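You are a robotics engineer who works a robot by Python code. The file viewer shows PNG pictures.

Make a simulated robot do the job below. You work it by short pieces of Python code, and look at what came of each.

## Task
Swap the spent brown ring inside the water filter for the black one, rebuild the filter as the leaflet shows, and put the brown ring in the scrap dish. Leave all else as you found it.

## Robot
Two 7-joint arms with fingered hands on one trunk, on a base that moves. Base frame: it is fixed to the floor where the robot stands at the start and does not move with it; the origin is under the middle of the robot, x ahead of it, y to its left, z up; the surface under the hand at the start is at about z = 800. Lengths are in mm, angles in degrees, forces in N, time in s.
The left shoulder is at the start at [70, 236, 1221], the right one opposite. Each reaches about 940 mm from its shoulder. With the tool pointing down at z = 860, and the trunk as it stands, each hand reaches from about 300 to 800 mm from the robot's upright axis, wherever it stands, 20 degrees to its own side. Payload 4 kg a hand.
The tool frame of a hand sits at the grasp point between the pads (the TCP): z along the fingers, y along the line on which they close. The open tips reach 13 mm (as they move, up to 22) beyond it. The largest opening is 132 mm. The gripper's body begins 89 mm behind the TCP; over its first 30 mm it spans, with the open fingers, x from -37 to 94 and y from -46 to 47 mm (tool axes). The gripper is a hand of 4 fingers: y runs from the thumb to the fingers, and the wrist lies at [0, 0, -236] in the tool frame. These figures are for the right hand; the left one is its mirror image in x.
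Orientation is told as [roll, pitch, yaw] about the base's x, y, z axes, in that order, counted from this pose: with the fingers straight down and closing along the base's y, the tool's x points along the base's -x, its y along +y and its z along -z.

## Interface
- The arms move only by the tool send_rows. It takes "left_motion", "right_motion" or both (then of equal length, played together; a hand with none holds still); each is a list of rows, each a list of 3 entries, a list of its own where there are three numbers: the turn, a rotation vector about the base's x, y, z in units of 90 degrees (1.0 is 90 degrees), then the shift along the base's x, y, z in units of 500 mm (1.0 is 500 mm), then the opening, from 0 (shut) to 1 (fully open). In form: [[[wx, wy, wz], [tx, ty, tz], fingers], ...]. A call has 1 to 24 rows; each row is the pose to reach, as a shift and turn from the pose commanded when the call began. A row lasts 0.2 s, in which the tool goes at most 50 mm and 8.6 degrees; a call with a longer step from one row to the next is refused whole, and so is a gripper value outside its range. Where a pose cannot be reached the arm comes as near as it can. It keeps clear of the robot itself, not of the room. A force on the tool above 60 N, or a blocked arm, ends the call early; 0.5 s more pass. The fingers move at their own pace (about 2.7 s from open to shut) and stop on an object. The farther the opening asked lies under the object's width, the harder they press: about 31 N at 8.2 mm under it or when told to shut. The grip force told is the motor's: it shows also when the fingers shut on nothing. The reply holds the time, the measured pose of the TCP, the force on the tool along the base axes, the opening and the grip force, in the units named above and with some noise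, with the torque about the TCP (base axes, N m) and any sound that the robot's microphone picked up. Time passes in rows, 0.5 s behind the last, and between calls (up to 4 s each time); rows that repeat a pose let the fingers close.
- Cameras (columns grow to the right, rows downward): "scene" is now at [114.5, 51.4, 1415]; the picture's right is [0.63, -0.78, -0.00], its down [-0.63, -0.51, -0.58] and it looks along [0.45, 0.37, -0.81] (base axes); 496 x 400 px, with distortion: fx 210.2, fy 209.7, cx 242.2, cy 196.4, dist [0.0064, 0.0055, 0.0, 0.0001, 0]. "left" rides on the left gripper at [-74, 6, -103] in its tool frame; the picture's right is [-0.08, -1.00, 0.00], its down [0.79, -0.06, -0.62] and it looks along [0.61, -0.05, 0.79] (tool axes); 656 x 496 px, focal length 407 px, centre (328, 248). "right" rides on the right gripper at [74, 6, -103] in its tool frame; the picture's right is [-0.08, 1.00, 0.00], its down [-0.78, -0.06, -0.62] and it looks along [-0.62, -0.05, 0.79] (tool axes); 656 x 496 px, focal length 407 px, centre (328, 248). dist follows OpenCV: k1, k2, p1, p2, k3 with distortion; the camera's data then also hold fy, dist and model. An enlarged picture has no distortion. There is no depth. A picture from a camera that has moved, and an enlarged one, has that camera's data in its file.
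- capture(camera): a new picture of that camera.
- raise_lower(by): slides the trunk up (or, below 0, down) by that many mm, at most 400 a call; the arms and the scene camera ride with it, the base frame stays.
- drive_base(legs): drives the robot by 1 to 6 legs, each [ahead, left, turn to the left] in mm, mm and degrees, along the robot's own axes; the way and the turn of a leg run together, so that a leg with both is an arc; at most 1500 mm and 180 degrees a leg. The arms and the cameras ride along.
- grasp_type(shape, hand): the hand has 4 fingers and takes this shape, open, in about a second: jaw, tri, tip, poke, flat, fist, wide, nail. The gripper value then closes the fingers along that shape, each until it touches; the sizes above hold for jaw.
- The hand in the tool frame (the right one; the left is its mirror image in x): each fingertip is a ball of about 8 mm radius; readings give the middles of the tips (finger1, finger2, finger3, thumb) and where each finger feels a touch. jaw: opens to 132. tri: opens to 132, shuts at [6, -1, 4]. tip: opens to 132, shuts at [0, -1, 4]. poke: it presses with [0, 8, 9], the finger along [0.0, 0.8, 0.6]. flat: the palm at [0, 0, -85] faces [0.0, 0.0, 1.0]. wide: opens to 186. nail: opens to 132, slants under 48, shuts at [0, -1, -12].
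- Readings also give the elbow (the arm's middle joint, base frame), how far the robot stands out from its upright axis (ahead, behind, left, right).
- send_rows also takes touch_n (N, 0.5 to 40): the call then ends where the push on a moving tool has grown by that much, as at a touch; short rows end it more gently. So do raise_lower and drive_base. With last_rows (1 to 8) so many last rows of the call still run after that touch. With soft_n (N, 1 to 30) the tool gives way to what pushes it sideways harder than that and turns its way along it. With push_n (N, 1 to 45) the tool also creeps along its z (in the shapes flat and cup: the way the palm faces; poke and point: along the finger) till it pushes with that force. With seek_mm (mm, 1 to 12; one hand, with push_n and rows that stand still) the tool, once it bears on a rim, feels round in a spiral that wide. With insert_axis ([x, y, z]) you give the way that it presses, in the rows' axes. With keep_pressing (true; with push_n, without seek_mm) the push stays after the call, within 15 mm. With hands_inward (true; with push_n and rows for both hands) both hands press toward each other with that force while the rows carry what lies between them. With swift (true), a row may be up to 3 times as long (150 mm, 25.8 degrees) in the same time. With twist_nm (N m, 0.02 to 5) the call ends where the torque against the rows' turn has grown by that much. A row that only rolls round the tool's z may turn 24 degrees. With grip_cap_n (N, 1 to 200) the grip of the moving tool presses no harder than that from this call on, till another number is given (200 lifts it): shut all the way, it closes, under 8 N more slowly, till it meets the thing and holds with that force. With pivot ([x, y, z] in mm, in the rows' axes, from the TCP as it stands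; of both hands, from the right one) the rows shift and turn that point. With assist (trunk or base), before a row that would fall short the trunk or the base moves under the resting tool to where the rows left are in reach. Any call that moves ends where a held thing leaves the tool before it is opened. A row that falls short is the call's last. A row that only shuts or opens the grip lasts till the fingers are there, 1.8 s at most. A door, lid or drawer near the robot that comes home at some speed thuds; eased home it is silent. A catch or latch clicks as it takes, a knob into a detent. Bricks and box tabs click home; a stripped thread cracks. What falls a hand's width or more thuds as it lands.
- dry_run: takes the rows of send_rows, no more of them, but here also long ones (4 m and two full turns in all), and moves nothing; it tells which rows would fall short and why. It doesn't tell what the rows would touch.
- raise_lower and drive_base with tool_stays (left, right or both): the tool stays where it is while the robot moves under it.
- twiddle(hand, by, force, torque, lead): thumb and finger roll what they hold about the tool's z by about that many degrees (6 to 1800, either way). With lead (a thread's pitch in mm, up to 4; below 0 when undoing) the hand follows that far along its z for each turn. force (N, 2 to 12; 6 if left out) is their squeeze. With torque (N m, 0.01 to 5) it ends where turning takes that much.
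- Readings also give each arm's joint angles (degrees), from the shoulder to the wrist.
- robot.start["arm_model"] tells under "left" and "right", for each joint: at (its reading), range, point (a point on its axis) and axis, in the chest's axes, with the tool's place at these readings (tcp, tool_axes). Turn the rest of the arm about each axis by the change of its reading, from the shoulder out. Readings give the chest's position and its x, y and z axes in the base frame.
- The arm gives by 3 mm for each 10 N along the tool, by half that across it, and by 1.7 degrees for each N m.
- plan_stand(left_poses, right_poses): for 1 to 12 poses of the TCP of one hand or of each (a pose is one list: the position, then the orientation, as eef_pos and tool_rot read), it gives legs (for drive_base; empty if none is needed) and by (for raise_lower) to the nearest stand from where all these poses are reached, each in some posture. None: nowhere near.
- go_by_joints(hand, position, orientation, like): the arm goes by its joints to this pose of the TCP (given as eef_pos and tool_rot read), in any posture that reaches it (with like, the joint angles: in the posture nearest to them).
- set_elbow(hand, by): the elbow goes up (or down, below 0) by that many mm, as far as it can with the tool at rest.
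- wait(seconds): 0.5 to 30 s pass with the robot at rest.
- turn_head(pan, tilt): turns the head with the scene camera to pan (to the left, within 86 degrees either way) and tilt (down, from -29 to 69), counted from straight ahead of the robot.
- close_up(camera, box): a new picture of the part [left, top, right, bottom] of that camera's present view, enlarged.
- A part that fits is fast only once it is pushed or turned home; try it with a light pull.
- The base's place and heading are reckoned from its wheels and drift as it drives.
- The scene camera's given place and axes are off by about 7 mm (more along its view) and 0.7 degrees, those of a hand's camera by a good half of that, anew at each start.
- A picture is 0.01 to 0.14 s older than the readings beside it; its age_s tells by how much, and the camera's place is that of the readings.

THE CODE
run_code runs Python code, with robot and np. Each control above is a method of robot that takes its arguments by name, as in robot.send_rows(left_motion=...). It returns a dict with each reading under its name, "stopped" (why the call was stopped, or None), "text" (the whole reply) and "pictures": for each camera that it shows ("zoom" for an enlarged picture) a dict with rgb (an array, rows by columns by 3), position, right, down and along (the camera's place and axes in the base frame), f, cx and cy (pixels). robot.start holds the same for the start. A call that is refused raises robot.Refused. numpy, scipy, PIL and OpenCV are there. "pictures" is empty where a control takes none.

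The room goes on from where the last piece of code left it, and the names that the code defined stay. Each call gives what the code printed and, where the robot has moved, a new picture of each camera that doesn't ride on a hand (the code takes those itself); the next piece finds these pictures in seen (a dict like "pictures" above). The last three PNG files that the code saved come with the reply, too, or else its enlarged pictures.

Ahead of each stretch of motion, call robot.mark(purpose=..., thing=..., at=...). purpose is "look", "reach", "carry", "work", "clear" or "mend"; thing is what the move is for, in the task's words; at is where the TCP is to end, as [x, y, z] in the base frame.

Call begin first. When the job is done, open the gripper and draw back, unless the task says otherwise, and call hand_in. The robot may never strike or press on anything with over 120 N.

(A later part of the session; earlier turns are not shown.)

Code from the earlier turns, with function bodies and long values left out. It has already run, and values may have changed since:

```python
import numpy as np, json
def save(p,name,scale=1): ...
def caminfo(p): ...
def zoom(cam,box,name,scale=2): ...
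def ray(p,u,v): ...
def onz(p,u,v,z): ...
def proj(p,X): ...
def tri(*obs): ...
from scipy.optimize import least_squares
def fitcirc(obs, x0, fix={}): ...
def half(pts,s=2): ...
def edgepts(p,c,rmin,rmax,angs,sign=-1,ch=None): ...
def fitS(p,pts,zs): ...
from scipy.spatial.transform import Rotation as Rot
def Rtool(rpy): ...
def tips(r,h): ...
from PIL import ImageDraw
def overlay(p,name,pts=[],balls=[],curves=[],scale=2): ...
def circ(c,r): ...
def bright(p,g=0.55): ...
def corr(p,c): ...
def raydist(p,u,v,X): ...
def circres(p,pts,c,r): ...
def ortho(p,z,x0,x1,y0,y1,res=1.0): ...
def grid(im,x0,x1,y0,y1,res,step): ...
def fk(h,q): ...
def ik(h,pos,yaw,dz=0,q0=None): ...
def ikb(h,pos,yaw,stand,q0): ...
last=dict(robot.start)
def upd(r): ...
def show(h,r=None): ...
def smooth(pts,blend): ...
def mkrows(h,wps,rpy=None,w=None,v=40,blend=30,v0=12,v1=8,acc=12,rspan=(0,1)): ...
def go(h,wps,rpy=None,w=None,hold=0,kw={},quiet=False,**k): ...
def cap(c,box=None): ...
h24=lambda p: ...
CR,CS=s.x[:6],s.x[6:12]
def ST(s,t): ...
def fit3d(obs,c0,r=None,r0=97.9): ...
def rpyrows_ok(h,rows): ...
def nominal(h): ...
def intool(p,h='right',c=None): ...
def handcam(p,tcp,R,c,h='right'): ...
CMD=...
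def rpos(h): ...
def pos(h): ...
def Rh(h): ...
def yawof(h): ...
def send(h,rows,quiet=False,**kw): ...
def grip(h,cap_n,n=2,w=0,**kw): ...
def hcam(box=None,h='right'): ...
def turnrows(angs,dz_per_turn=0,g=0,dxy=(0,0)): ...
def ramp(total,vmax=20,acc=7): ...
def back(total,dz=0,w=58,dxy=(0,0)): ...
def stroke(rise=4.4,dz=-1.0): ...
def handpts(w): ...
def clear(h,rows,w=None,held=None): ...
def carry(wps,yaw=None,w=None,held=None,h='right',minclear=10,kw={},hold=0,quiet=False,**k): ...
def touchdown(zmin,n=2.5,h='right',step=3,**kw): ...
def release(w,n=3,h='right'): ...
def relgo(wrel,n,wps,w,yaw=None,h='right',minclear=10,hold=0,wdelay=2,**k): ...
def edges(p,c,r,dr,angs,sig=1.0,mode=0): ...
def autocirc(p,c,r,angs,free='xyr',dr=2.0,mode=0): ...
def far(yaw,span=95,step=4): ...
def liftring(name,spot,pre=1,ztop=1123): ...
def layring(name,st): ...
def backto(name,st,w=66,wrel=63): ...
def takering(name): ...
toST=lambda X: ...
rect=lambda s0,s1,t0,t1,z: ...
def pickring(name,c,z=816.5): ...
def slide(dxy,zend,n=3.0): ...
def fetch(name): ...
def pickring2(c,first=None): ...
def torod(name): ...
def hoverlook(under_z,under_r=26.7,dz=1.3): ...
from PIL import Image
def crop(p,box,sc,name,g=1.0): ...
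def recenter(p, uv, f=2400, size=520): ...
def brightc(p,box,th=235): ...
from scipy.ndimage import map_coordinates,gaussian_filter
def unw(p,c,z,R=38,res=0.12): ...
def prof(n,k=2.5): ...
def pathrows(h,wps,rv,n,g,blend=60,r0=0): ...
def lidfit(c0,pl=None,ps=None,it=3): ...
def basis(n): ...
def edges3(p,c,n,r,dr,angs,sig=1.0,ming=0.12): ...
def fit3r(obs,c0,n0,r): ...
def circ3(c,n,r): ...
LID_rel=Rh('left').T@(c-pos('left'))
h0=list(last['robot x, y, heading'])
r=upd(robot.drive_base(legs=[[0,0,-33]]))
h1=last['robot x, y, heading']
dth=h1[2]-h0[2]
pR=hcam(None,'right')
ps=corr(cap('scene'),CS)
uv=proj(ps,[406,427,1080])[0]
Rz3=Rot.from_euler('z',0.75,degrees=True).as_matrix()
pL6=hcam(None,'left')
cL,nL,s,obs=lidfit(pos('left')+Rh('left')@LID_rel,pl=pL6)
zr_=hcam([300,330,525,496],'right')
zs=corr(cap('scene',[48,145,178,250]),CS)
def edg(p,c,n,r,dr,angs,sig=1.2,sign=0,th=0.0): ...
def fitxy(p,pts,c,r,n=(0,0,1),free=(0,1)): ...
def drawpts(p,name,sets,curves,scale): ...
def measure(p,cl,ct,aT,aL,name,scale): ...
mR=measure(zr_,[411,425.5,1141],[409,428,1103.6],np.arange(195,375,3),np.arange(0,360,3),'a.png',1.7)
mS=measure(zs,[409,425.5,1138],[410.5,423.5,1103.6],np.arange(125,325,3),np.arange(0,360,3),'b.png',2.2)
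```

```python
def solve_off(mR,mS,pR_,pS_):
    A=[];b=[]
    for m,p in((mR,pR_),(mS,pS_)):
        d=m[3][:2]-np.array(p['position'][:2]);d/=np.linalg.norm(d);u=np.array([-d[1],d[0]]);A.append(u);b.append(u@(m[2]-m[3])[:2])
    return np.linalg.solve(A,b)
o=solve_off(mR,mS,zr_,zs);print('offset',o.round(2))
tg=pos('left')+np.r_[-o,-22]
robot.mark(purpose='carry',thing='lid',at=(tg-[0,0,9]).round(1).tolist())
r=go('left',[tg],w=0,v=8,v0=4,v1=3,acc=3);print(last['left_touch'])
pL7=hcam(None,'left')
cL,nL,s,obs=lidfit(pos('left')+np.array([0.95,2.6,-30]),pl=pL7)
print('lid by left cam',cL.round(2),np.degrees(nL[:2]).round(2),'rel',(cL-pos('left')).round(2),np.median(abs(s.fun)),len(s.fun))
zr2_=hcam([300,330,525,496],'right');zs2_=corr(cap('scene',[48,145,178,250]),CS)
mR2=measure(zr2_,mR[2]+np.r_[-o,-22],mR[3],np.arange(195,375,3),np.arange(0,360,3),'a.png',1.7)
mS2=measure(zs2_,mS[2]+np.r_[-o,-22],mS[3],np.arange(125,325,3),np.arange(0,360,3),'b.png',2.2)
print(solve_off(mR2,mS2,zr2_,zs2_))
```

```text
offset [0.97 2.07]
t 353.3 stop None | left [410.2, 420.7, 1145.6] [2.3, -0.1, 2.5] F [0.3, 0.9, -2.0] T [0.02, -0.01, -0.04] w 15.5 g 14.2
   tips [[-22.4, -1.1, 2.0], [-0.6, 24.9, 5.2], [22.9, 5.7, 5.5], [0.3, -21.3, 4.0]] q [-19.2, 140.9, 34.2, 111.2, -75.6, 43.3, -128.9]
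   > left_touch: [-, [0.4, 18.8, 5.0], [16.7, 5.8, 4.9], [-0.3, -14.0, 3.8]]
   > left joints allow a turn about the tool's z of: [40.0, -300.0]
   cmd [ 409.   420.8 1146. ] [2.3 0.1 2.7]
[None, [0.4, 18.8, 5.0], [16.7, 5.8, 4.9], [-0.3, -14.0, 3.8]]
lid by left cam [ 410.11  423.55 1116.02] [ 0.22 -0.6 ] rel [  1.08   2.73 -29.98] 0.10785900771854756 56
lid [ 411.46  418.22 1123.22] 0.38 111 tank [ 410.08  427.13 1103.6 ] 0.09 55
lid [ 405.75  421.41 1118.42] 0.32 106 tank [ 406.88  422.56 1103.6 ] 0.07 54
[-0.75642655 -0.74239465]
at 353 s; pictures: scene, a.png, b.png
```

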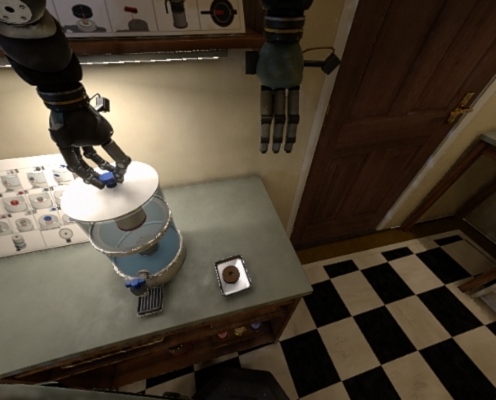

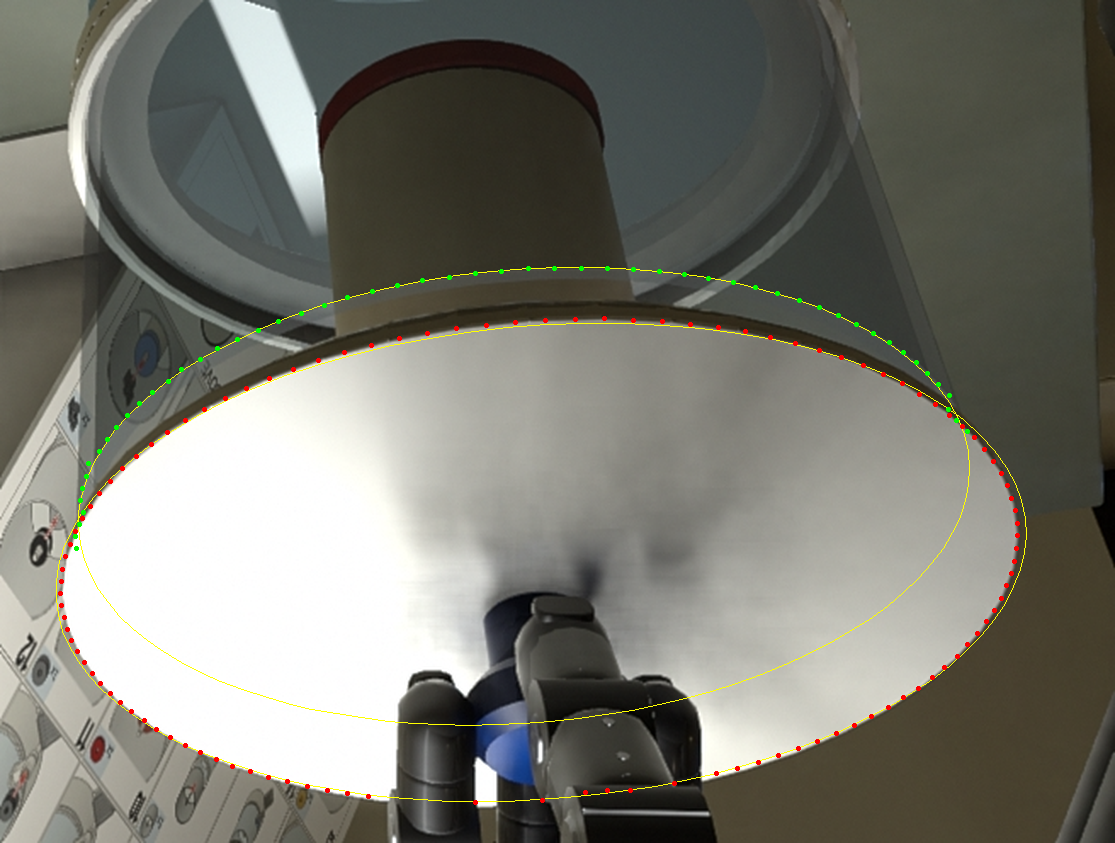

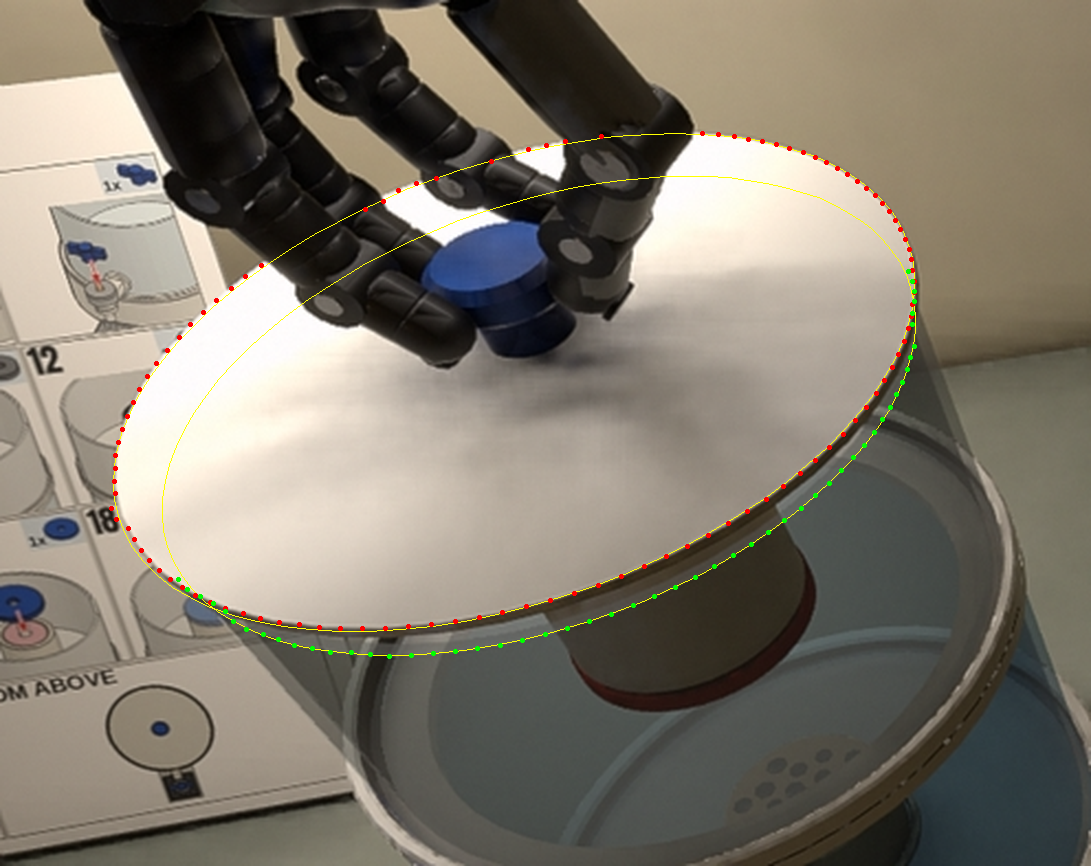

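```python
for rr in (97.9,97.3):
  out=[]
  for p,m in((zr2_,mR2),(zs2_,mS2)):
    c,n,s=fit3r([(p,m[0])],m[2],np.array([0,0,1.]),rr);print(rr,c.round(2),np.degrees(n[:2]).round(2),np.median(abs(s.fun)).round(3))
    ct,nt,s=fit3r([(p,m[1])],m[3],np.array([0,0,1.]),94.7);print('    tank',ct.round(2),np.degrees(nt[:2]).round(2),np.median(abs(s.fun)).round(3))
    out.append((m[0],m[1],c,m[3]))
  print('offset',solve_off(out[0],out[1],zr2_,zs2_).round(2))
# joint fit: both circles, free small turn of each camera, tank level at z 1103.6
def joint(ms,ps):
    RR=[[ (np.array([ray(p,u,v)[0] for u,v in pts]),np.array([ray(p,u,v)[1] for u,v in pts])) for pts in m[:2]] for m,p in zip(ms,ps)]
    def f(x):
        ct=np.r_[x[0],x[1],1103.6];cl=ct+x[2:5];n=np.array([x[5],x[6],1.]);n/=np.linalg.norm(n);o=[]
        for k,R_ in enumerate(RR):
            Rc=Rot.from_rotvec(np.radians(x[9+6*k:12+6*k])).as_matrix();dp=x[12+6*k:15+6*k]
            for (O,D),c,nn,r in((R_[0],cl,n,x[7]),(R_[1],ct,np.array([0,0,1.]),x[8])):
                D=D@Rc.T;O=O+dp;t=((c-O)@nn)/(D@nn);o.append((np.linalg.norm(O+D*t[:,None]-c,axis=1)-r)*abs(D@nn))
            o.append(x[9+6*k:12+6*k]/0.4*0.15);o.append(dp/3*0.15)
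        o.append([(x[8]-94.7)*0.5]);return np.concatenate(o)
    s=least_squares(f,np.r_[408,424,0,0,14,0,0,97.5,94.7,np.zeros(12)],loss='cauchy',f_scale=0.2,x_scale=np.r_[np.ones(5),.01,.01,np.ones(14)])
    x=s.x;print('tank',x[:2].round(2),'lid-tank',x[2:5].round(2),'tilt',np.degrees(x[5:7]).round(2),'r',x[7:9].round(2),'cams',x[9:].round(2),np.median(abs(s.fun)).round(3));return x
x1=joint((mR,mS),(zr_,zs));x2=joint((mR2,mS2),(zr2_,zs2_))
```

```text
97.9 [ 410.32  423.58 1120.31] [ 0.2  -0.79] 0.059
    tank [ 410.55  424.82 1105.33] [ 0.09 -0.04] 0.048
97.9 [ 407.87  423.18 1116.7 ] [-0.09 -0.77] 0.063
    tank [ 404.69  419.99 1108.67] [-0.93 -0.83] 0.065
offset [-0.45 -0.93]
97.3 [ 410.98  421.05 1121.58] [ 0.2  -0.79] 0.059
    tank [ 410.55  424.82 1105.33] [ 0.09 -0.04] 0.048
97.3 [ 405.98  421.14 1118.65] [-0.09 -0.76] 0.063
    tank [ 404.69  419.99 1108.67] [-0.93 -0.83] 0.065
offset [-0.45 -0.93]
tank [408.54 423.97] lid-tank [ 1.09  1.82 36.69] tilt [ 0.02 -0.79] r [97.72 94.65] cams [-0.07 -0.18  0.17 -1.08 -0.55 -1.05  0.07  0.13 -0.06  1.08  0.55  1.36] 0.045
tank [408.38 421.87] lid-tank [-0.3  -0.74 14.29] tilt [ 0.07 -0.68] r [97.55 94.64] cams [-0.16 -0.15  0.22 -1.54 -0.31 -1.6  -0.08  0.15 -0.12  1.54  0.31  1.17] 0.059
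at 353 s; pictures: none, as the robot has not moved
```

```python
rows=[]
for i,dz in enumerate((-1.5,-3,-4.5,-6,-7.5,-9,-10.5,-12,-13.5)):
    f=min(1,(i+1)/2);rows.append([[-0.72*f/90,0,0],[0.3*f/500,1.15*f/500,dz/500],0])
r=send('left',rows,touch_n=3.0);print(last['left_touch'])
zr3_=hcam([300,330,525,496],'right');zs3_=corr(cap('scene',[48,145,178,250]),CS)
save(zr3_,'a.png',1.7);save(zs3_,'b.png',2.2)
for p,m in((zr3_,mR2),(zs3_,mS2)):
    c=np.array([410.3,423.6,1120.3]) if p is zr3_ else np.array([407.9,423.2,1116.7])
    c0=c.copy();c=c+[0.3,0.75,pos('left')[2]-1146];n=np.array([0,0,1.])
    for dr in(5,2.5,1.5):
        EL=edg(p,c,n,97.9,dr,np.arange(0,360,3),sign=-1,th=1.0);c,n,s=fit3r([(p,EL)],c,n,97.9)
    print('lid moved',(c-c0).round(2),'tilt',np.degrees(n[:2]).round(2),np.median(abs(s.fun)).round(3))
```

```text
t 355.9 stop stopped in row 9 (left hand): the force on the tool changed by as much as was asked; the commanded pose now lies on the row's line, as far along as the tool got | left [409.1, 421.8, 1134.0] [1.7, 0.1, 2.7] F [-0.2, -0.4, -2.2] T [-0.02, 0.0, -0.01] w 15.5 g 14.2
   tips [[-22.4, -1.1, 2.0], [-0.6, 24.9, 5.2], [22.9, 5.7, 5.5], [0.3, -21.3, 4.0]] q [-19.9, 139.7, 33.7, 112.0, -74.4, 42.1, -128.3]
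   > left_touch: [-, [0.7, 19.0, 4.6], [16.9, 5.8, 5.0], [0.1, -13.7, 3.9]]
   > left joints allow a turn about the tool's z of: [40.0, -300.0]
   > stopped in row 9 (left hand): the force on the tool changed by as much as was asked; the commanded pose now lies on the row's line, as far along as the tool got
   cmd [ 409.3  422.  1134. ] [1.5 0.2 2.7]
[None, [0.7, 19.0, 4.6], [16.9, 5.8, 5.0], [0.1, -13.7, 3.9]]
lid moved [  0.39   3.03 -11.78] tilt [ 0.16 -0.32] 0.024
lid moved [  0.87   2.18 -11.53] tilt [-0.25 -0.18] 0.055
at 356 s; pictures: scene, a.png, b.png
```

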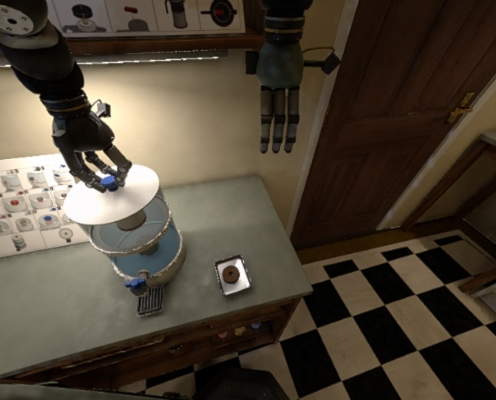

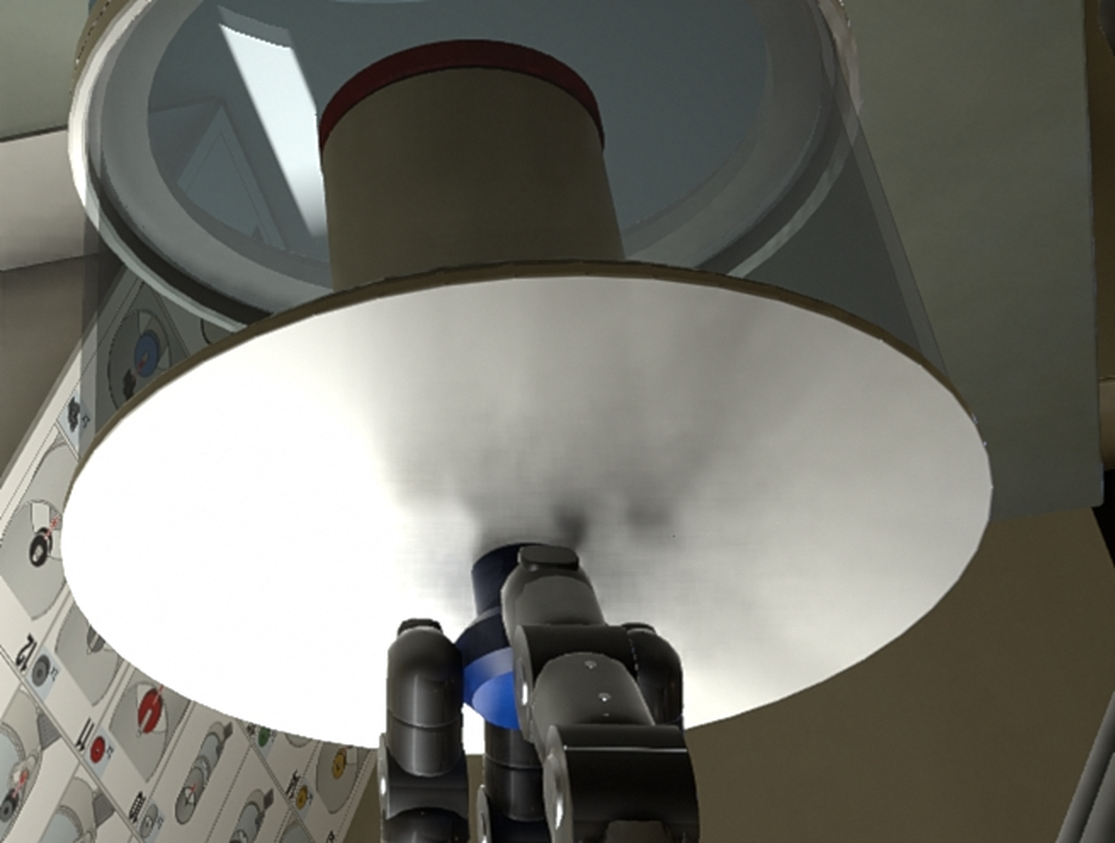

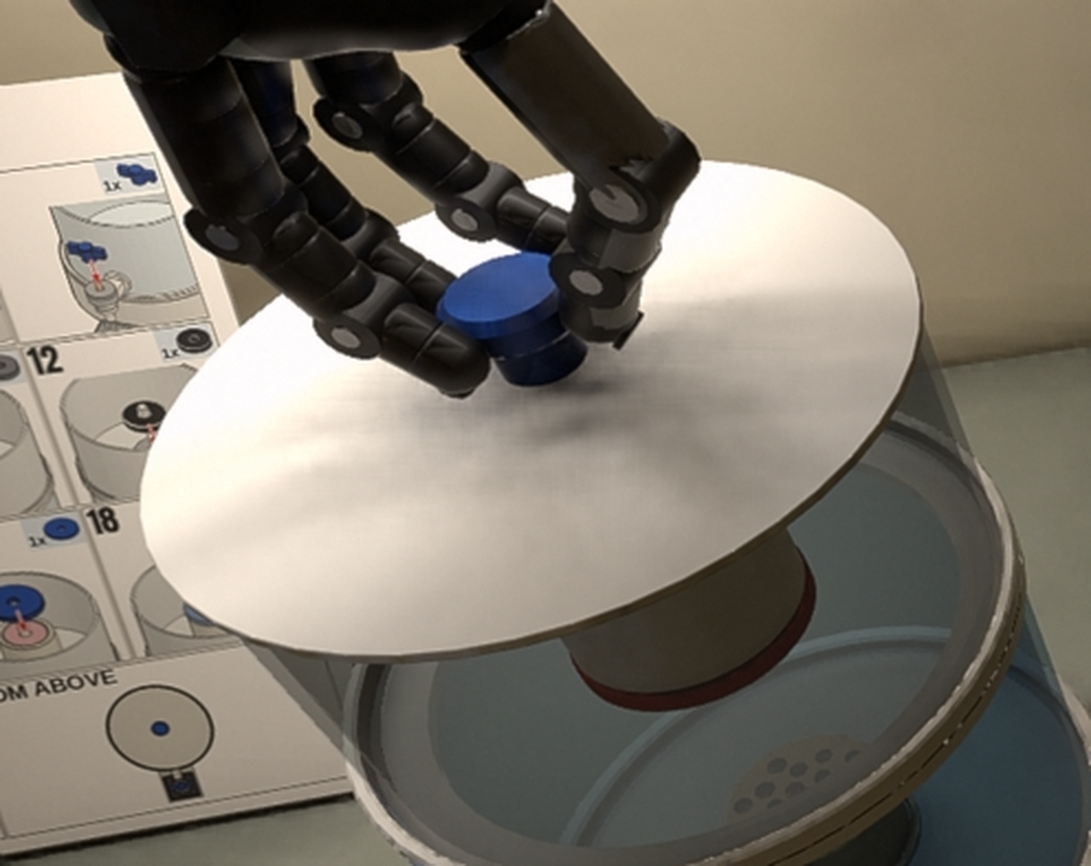

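```python
tg=[262,470,1195]
rv=Rot.from_matrix(Rtool([0,0,2.7])@Rh('left').T).as_rotvec(degrees=True)
mv=pathrows('left',[[409.3,422,1185],tg],rv,9,[62/132]*3+[110/132]*6,blend=60)
rows=release(62,3)+mv+[mv[-1]]
t=robot.dry_run(left_motion=rows)['text'].split('\n')[0];print(t,[np.round(np.array(q[1])*500).tolist() for q in mv]);assert t.startswith('every')
robot.mark(purpose='clear',thing='lid',at=tg)
r=send('left',rows[:3],quiet=True) if False else send('left',rows)
zr4_=hcam([300,190,525,496],'right');zs4_=corr(cap('scene',[48,145,268,325]),CS)
save(zr4_,'a.png',1.7);save(zs4_,'b.png',2.2)
zr5_=hcam([300,330,525,496],'right');zs5_=corr(cap('scene',[48,145,178,250]),CS);save(zs5_,'c.png',2)
for p,c in((zr5_,[410.7,426.6,1108.5]),(zs5_,[408.8,425.4,1105.2])):
    c=np.array(c);c0=c.copy();n=np.array([0,0,1.])
    for dr in(4,2.5,1.5):
        EL=edg(p,c,n,97.9,dr,np.arange(0,360,3),sign=-1,th=1.0);c,n,s=fit3r([(p,EL)],c,n,97.9)
    print('lid',c.round(2),'moved',(c-c0).round(2),'tilt',np.degrees(n[:2]).round(2),np.median(abs(s.fun)).round(3))
```

```text
every row is in reach [[-1.0, 0.0, 10.0], [-7.0, 2.0, 29.0], [-24.0, 8.0, 46.0], [-47.0, 15.0, 54.0], [-71.0, 23.0, 56.0], [-95.0, 31.0, 57.0], [-119.0, 39.0, 59.0], [-138.0, 45.0, 60.0], [-147.0, 48.0, 61.0]]
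t 360.2 stop None | left [261.6, 470.7, 1196.1] [0.1, -0.1, 2.6] F [0.1, -0.2, -0.4] T [0.01, 0.03, 0.04] w 109.7 g 0.0
   tips [[-23.8, 62.1, 6.0], [-0.4, 63.7, 6.4], [22.9, 62.0, 6.4], [0.2, -64.4, 2.9]] q [18.0, 140.1, 9.9, 127.7, -77.4, 55.5, -139.1]
   > left joints allow a turn about the tool's z of: [30.0, -310.0]
   cmd [ 262.  470. 1195.] [0.  0.  2.7]
lid [ 409.94  427.02 1108.59] moved [-0.76  0.42  0.09] tilt [ 0.14 -0.3 ] 0.023
lid [ 408.27  425.41 1105.23] moved [-0.53  0.01  0.03] tilt [-0.24 -0.2 ] 0.034
at 360 s; pictures: scene, a.png, b.png, c.png
```

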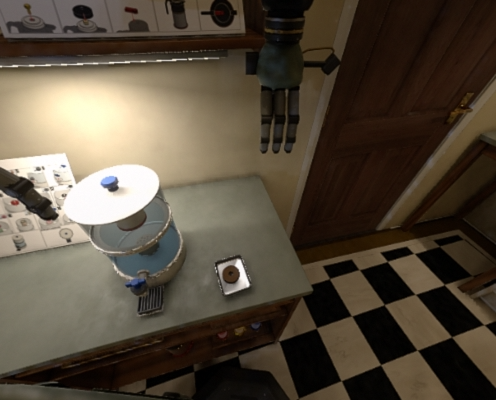

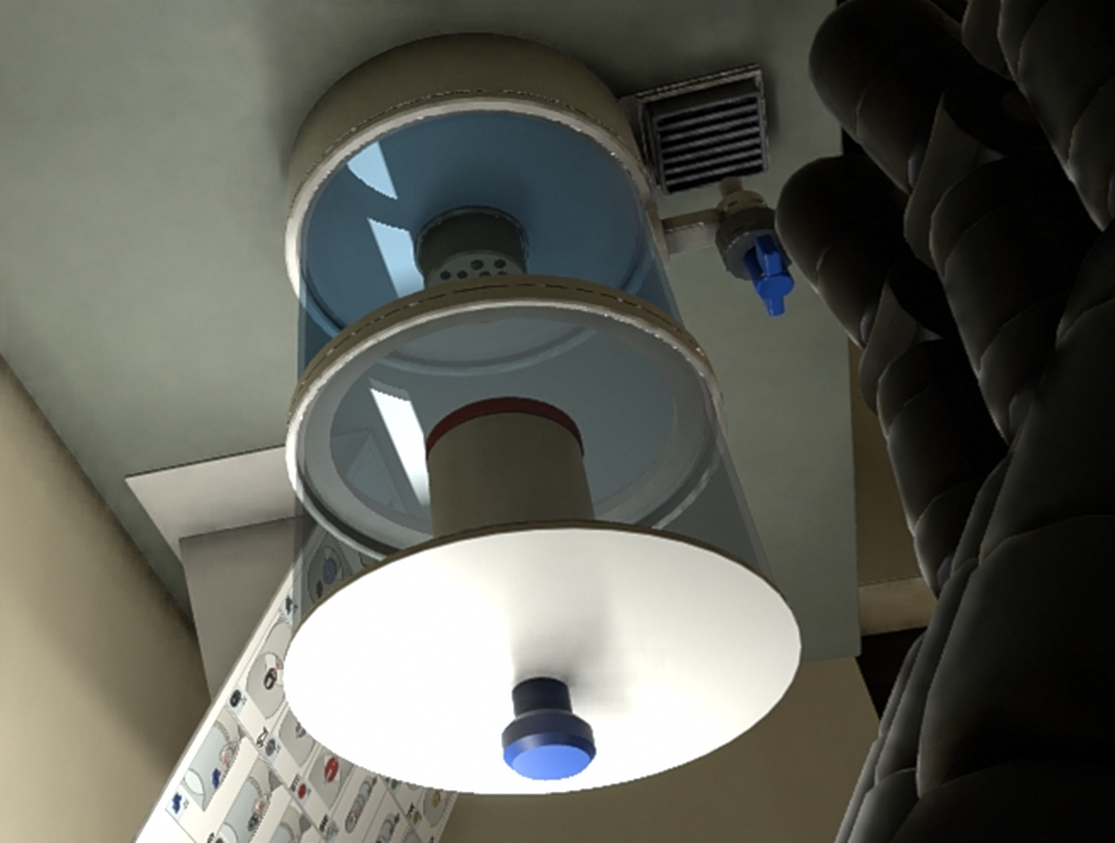

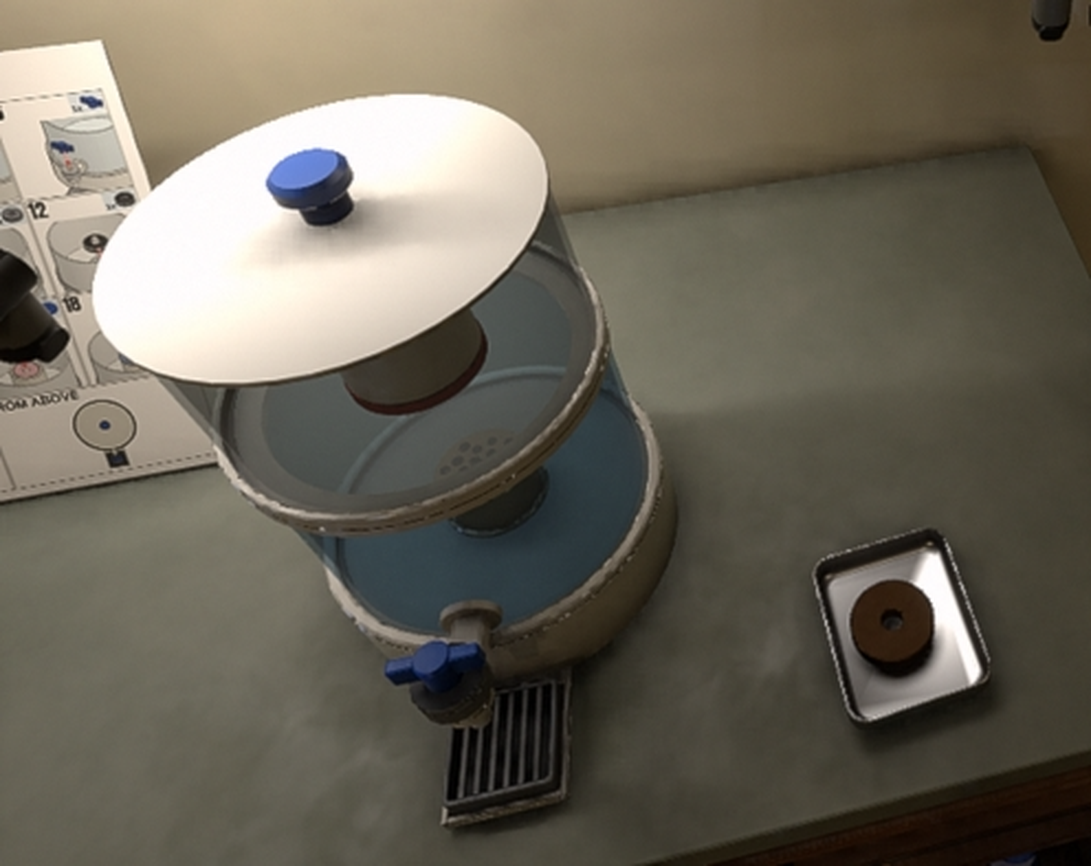

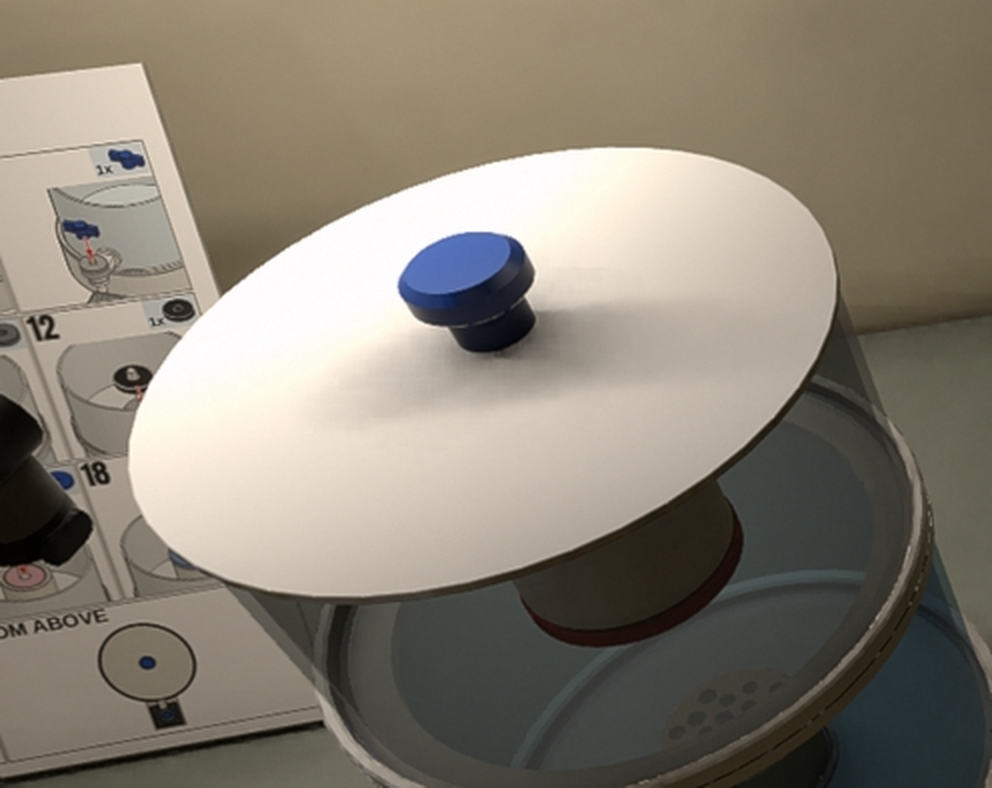

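```python
s_start=robot.start['pictures']['scene'];s_now=cap('scene')
W=Image.new('RGB',(1488,600));W.paste(Image.fromarray(s_start['rgb']).resize((744,600),Image.LANCZOS),(0,0));W.paste(Image.fromarray(s_now['rgb']).resize((744,600),Image.LANCZOS),(744,0));W.save('a.png')
p0=corr(s_start,CS);p1=corr(s_now,CS)
# warp the start picture onto the present one over the table plane
import cv2
u,v=np.meshgrid(np.arange(0,330,0.5),np.arange(140,380,0.5))
X=np.array([onz(p1,a,b,802) for a,b in zip(u[::8,::8].ravel(),v[::8,::8].ravel())]);uv=proj(p0,X).reshape(u[::8,::8].shape+(2,)).astype(np.float32)
gy,gx=np.meshgrid(np.arange(u.shape[0])/8,np.arange(u.shape[1])/8,indexing='ij')
mx=map_coordinates(uv[...,0],[gy,gx],order=1,mode='nearest').astype(np.float32);my=map_coordinates(uv[...,1],[gy,gx],order=1,mode='nearest').astype(np.float32)
A=cv2.remap(s_start['rgb'],mx,my,cv2.INTER_LINEAR);Bn=cv2.remap(s_now['rgb'],u.astype(np.float32),v.astype(np.float32),cv2.INTER_LINEAR)
Image.fromarray(np.concatenate([A,Bn],1)).save('b.png')
save(hcam([370,30,495,150],'right'),'c.png')
```

```text
at 360 s; pictures: a.png, b.png, c.png
```

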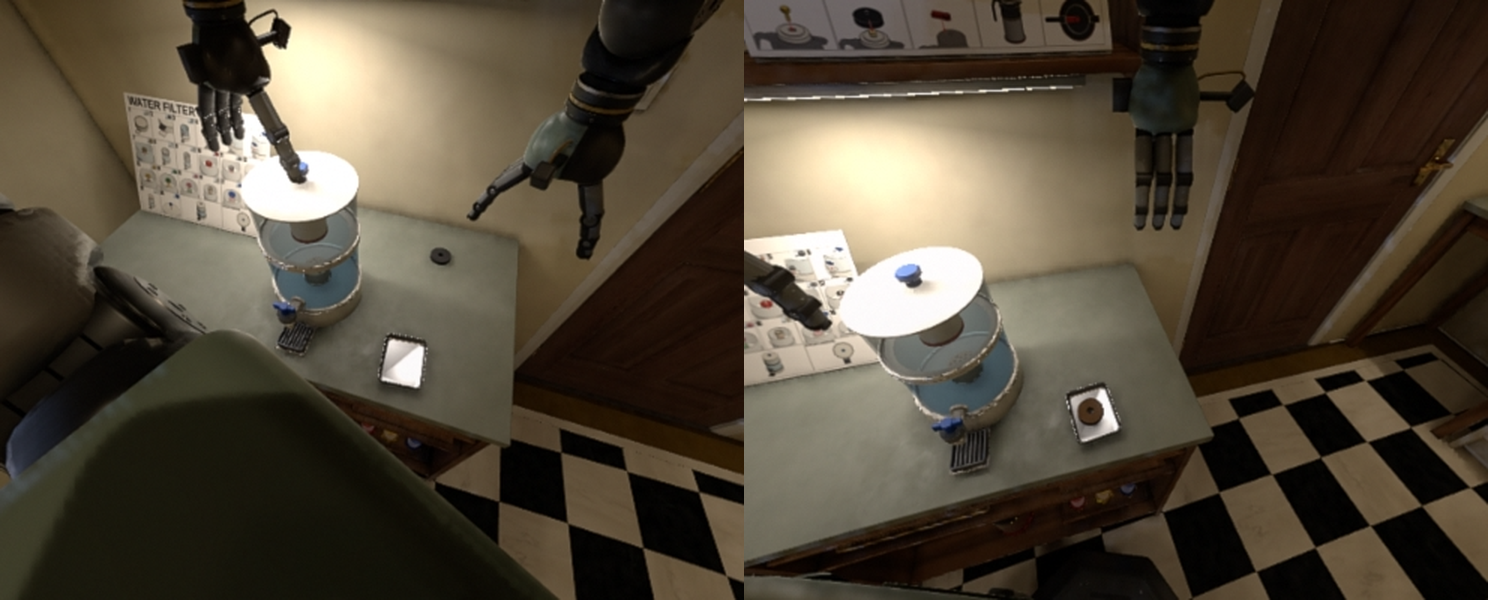

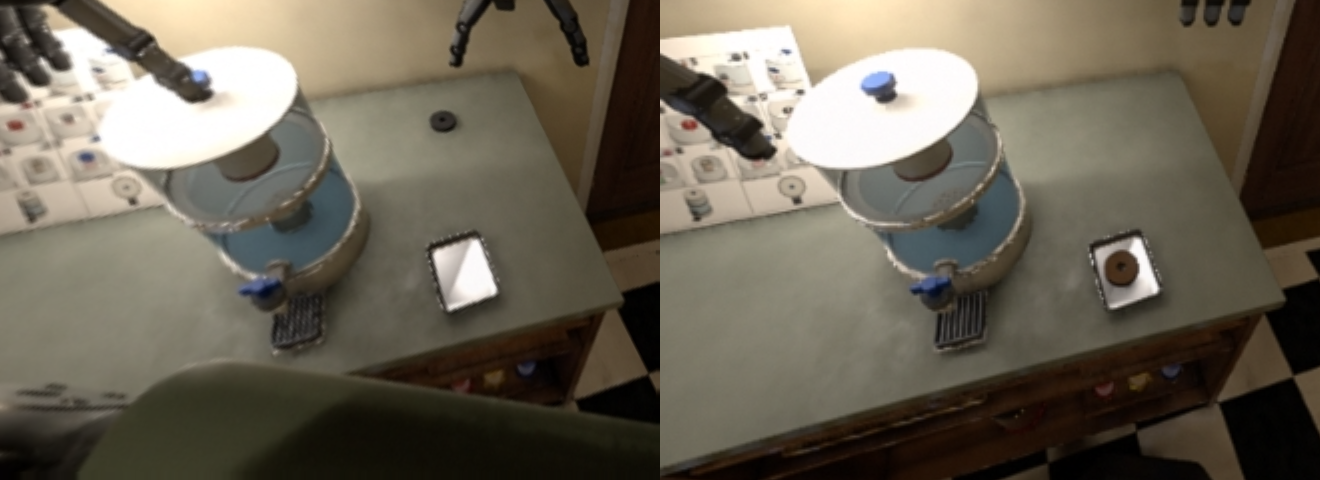

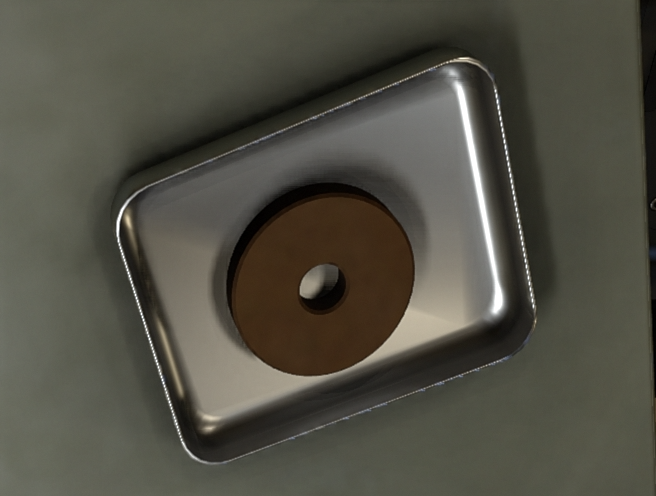

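Request:
hand_in()

```text
Handed in.
```

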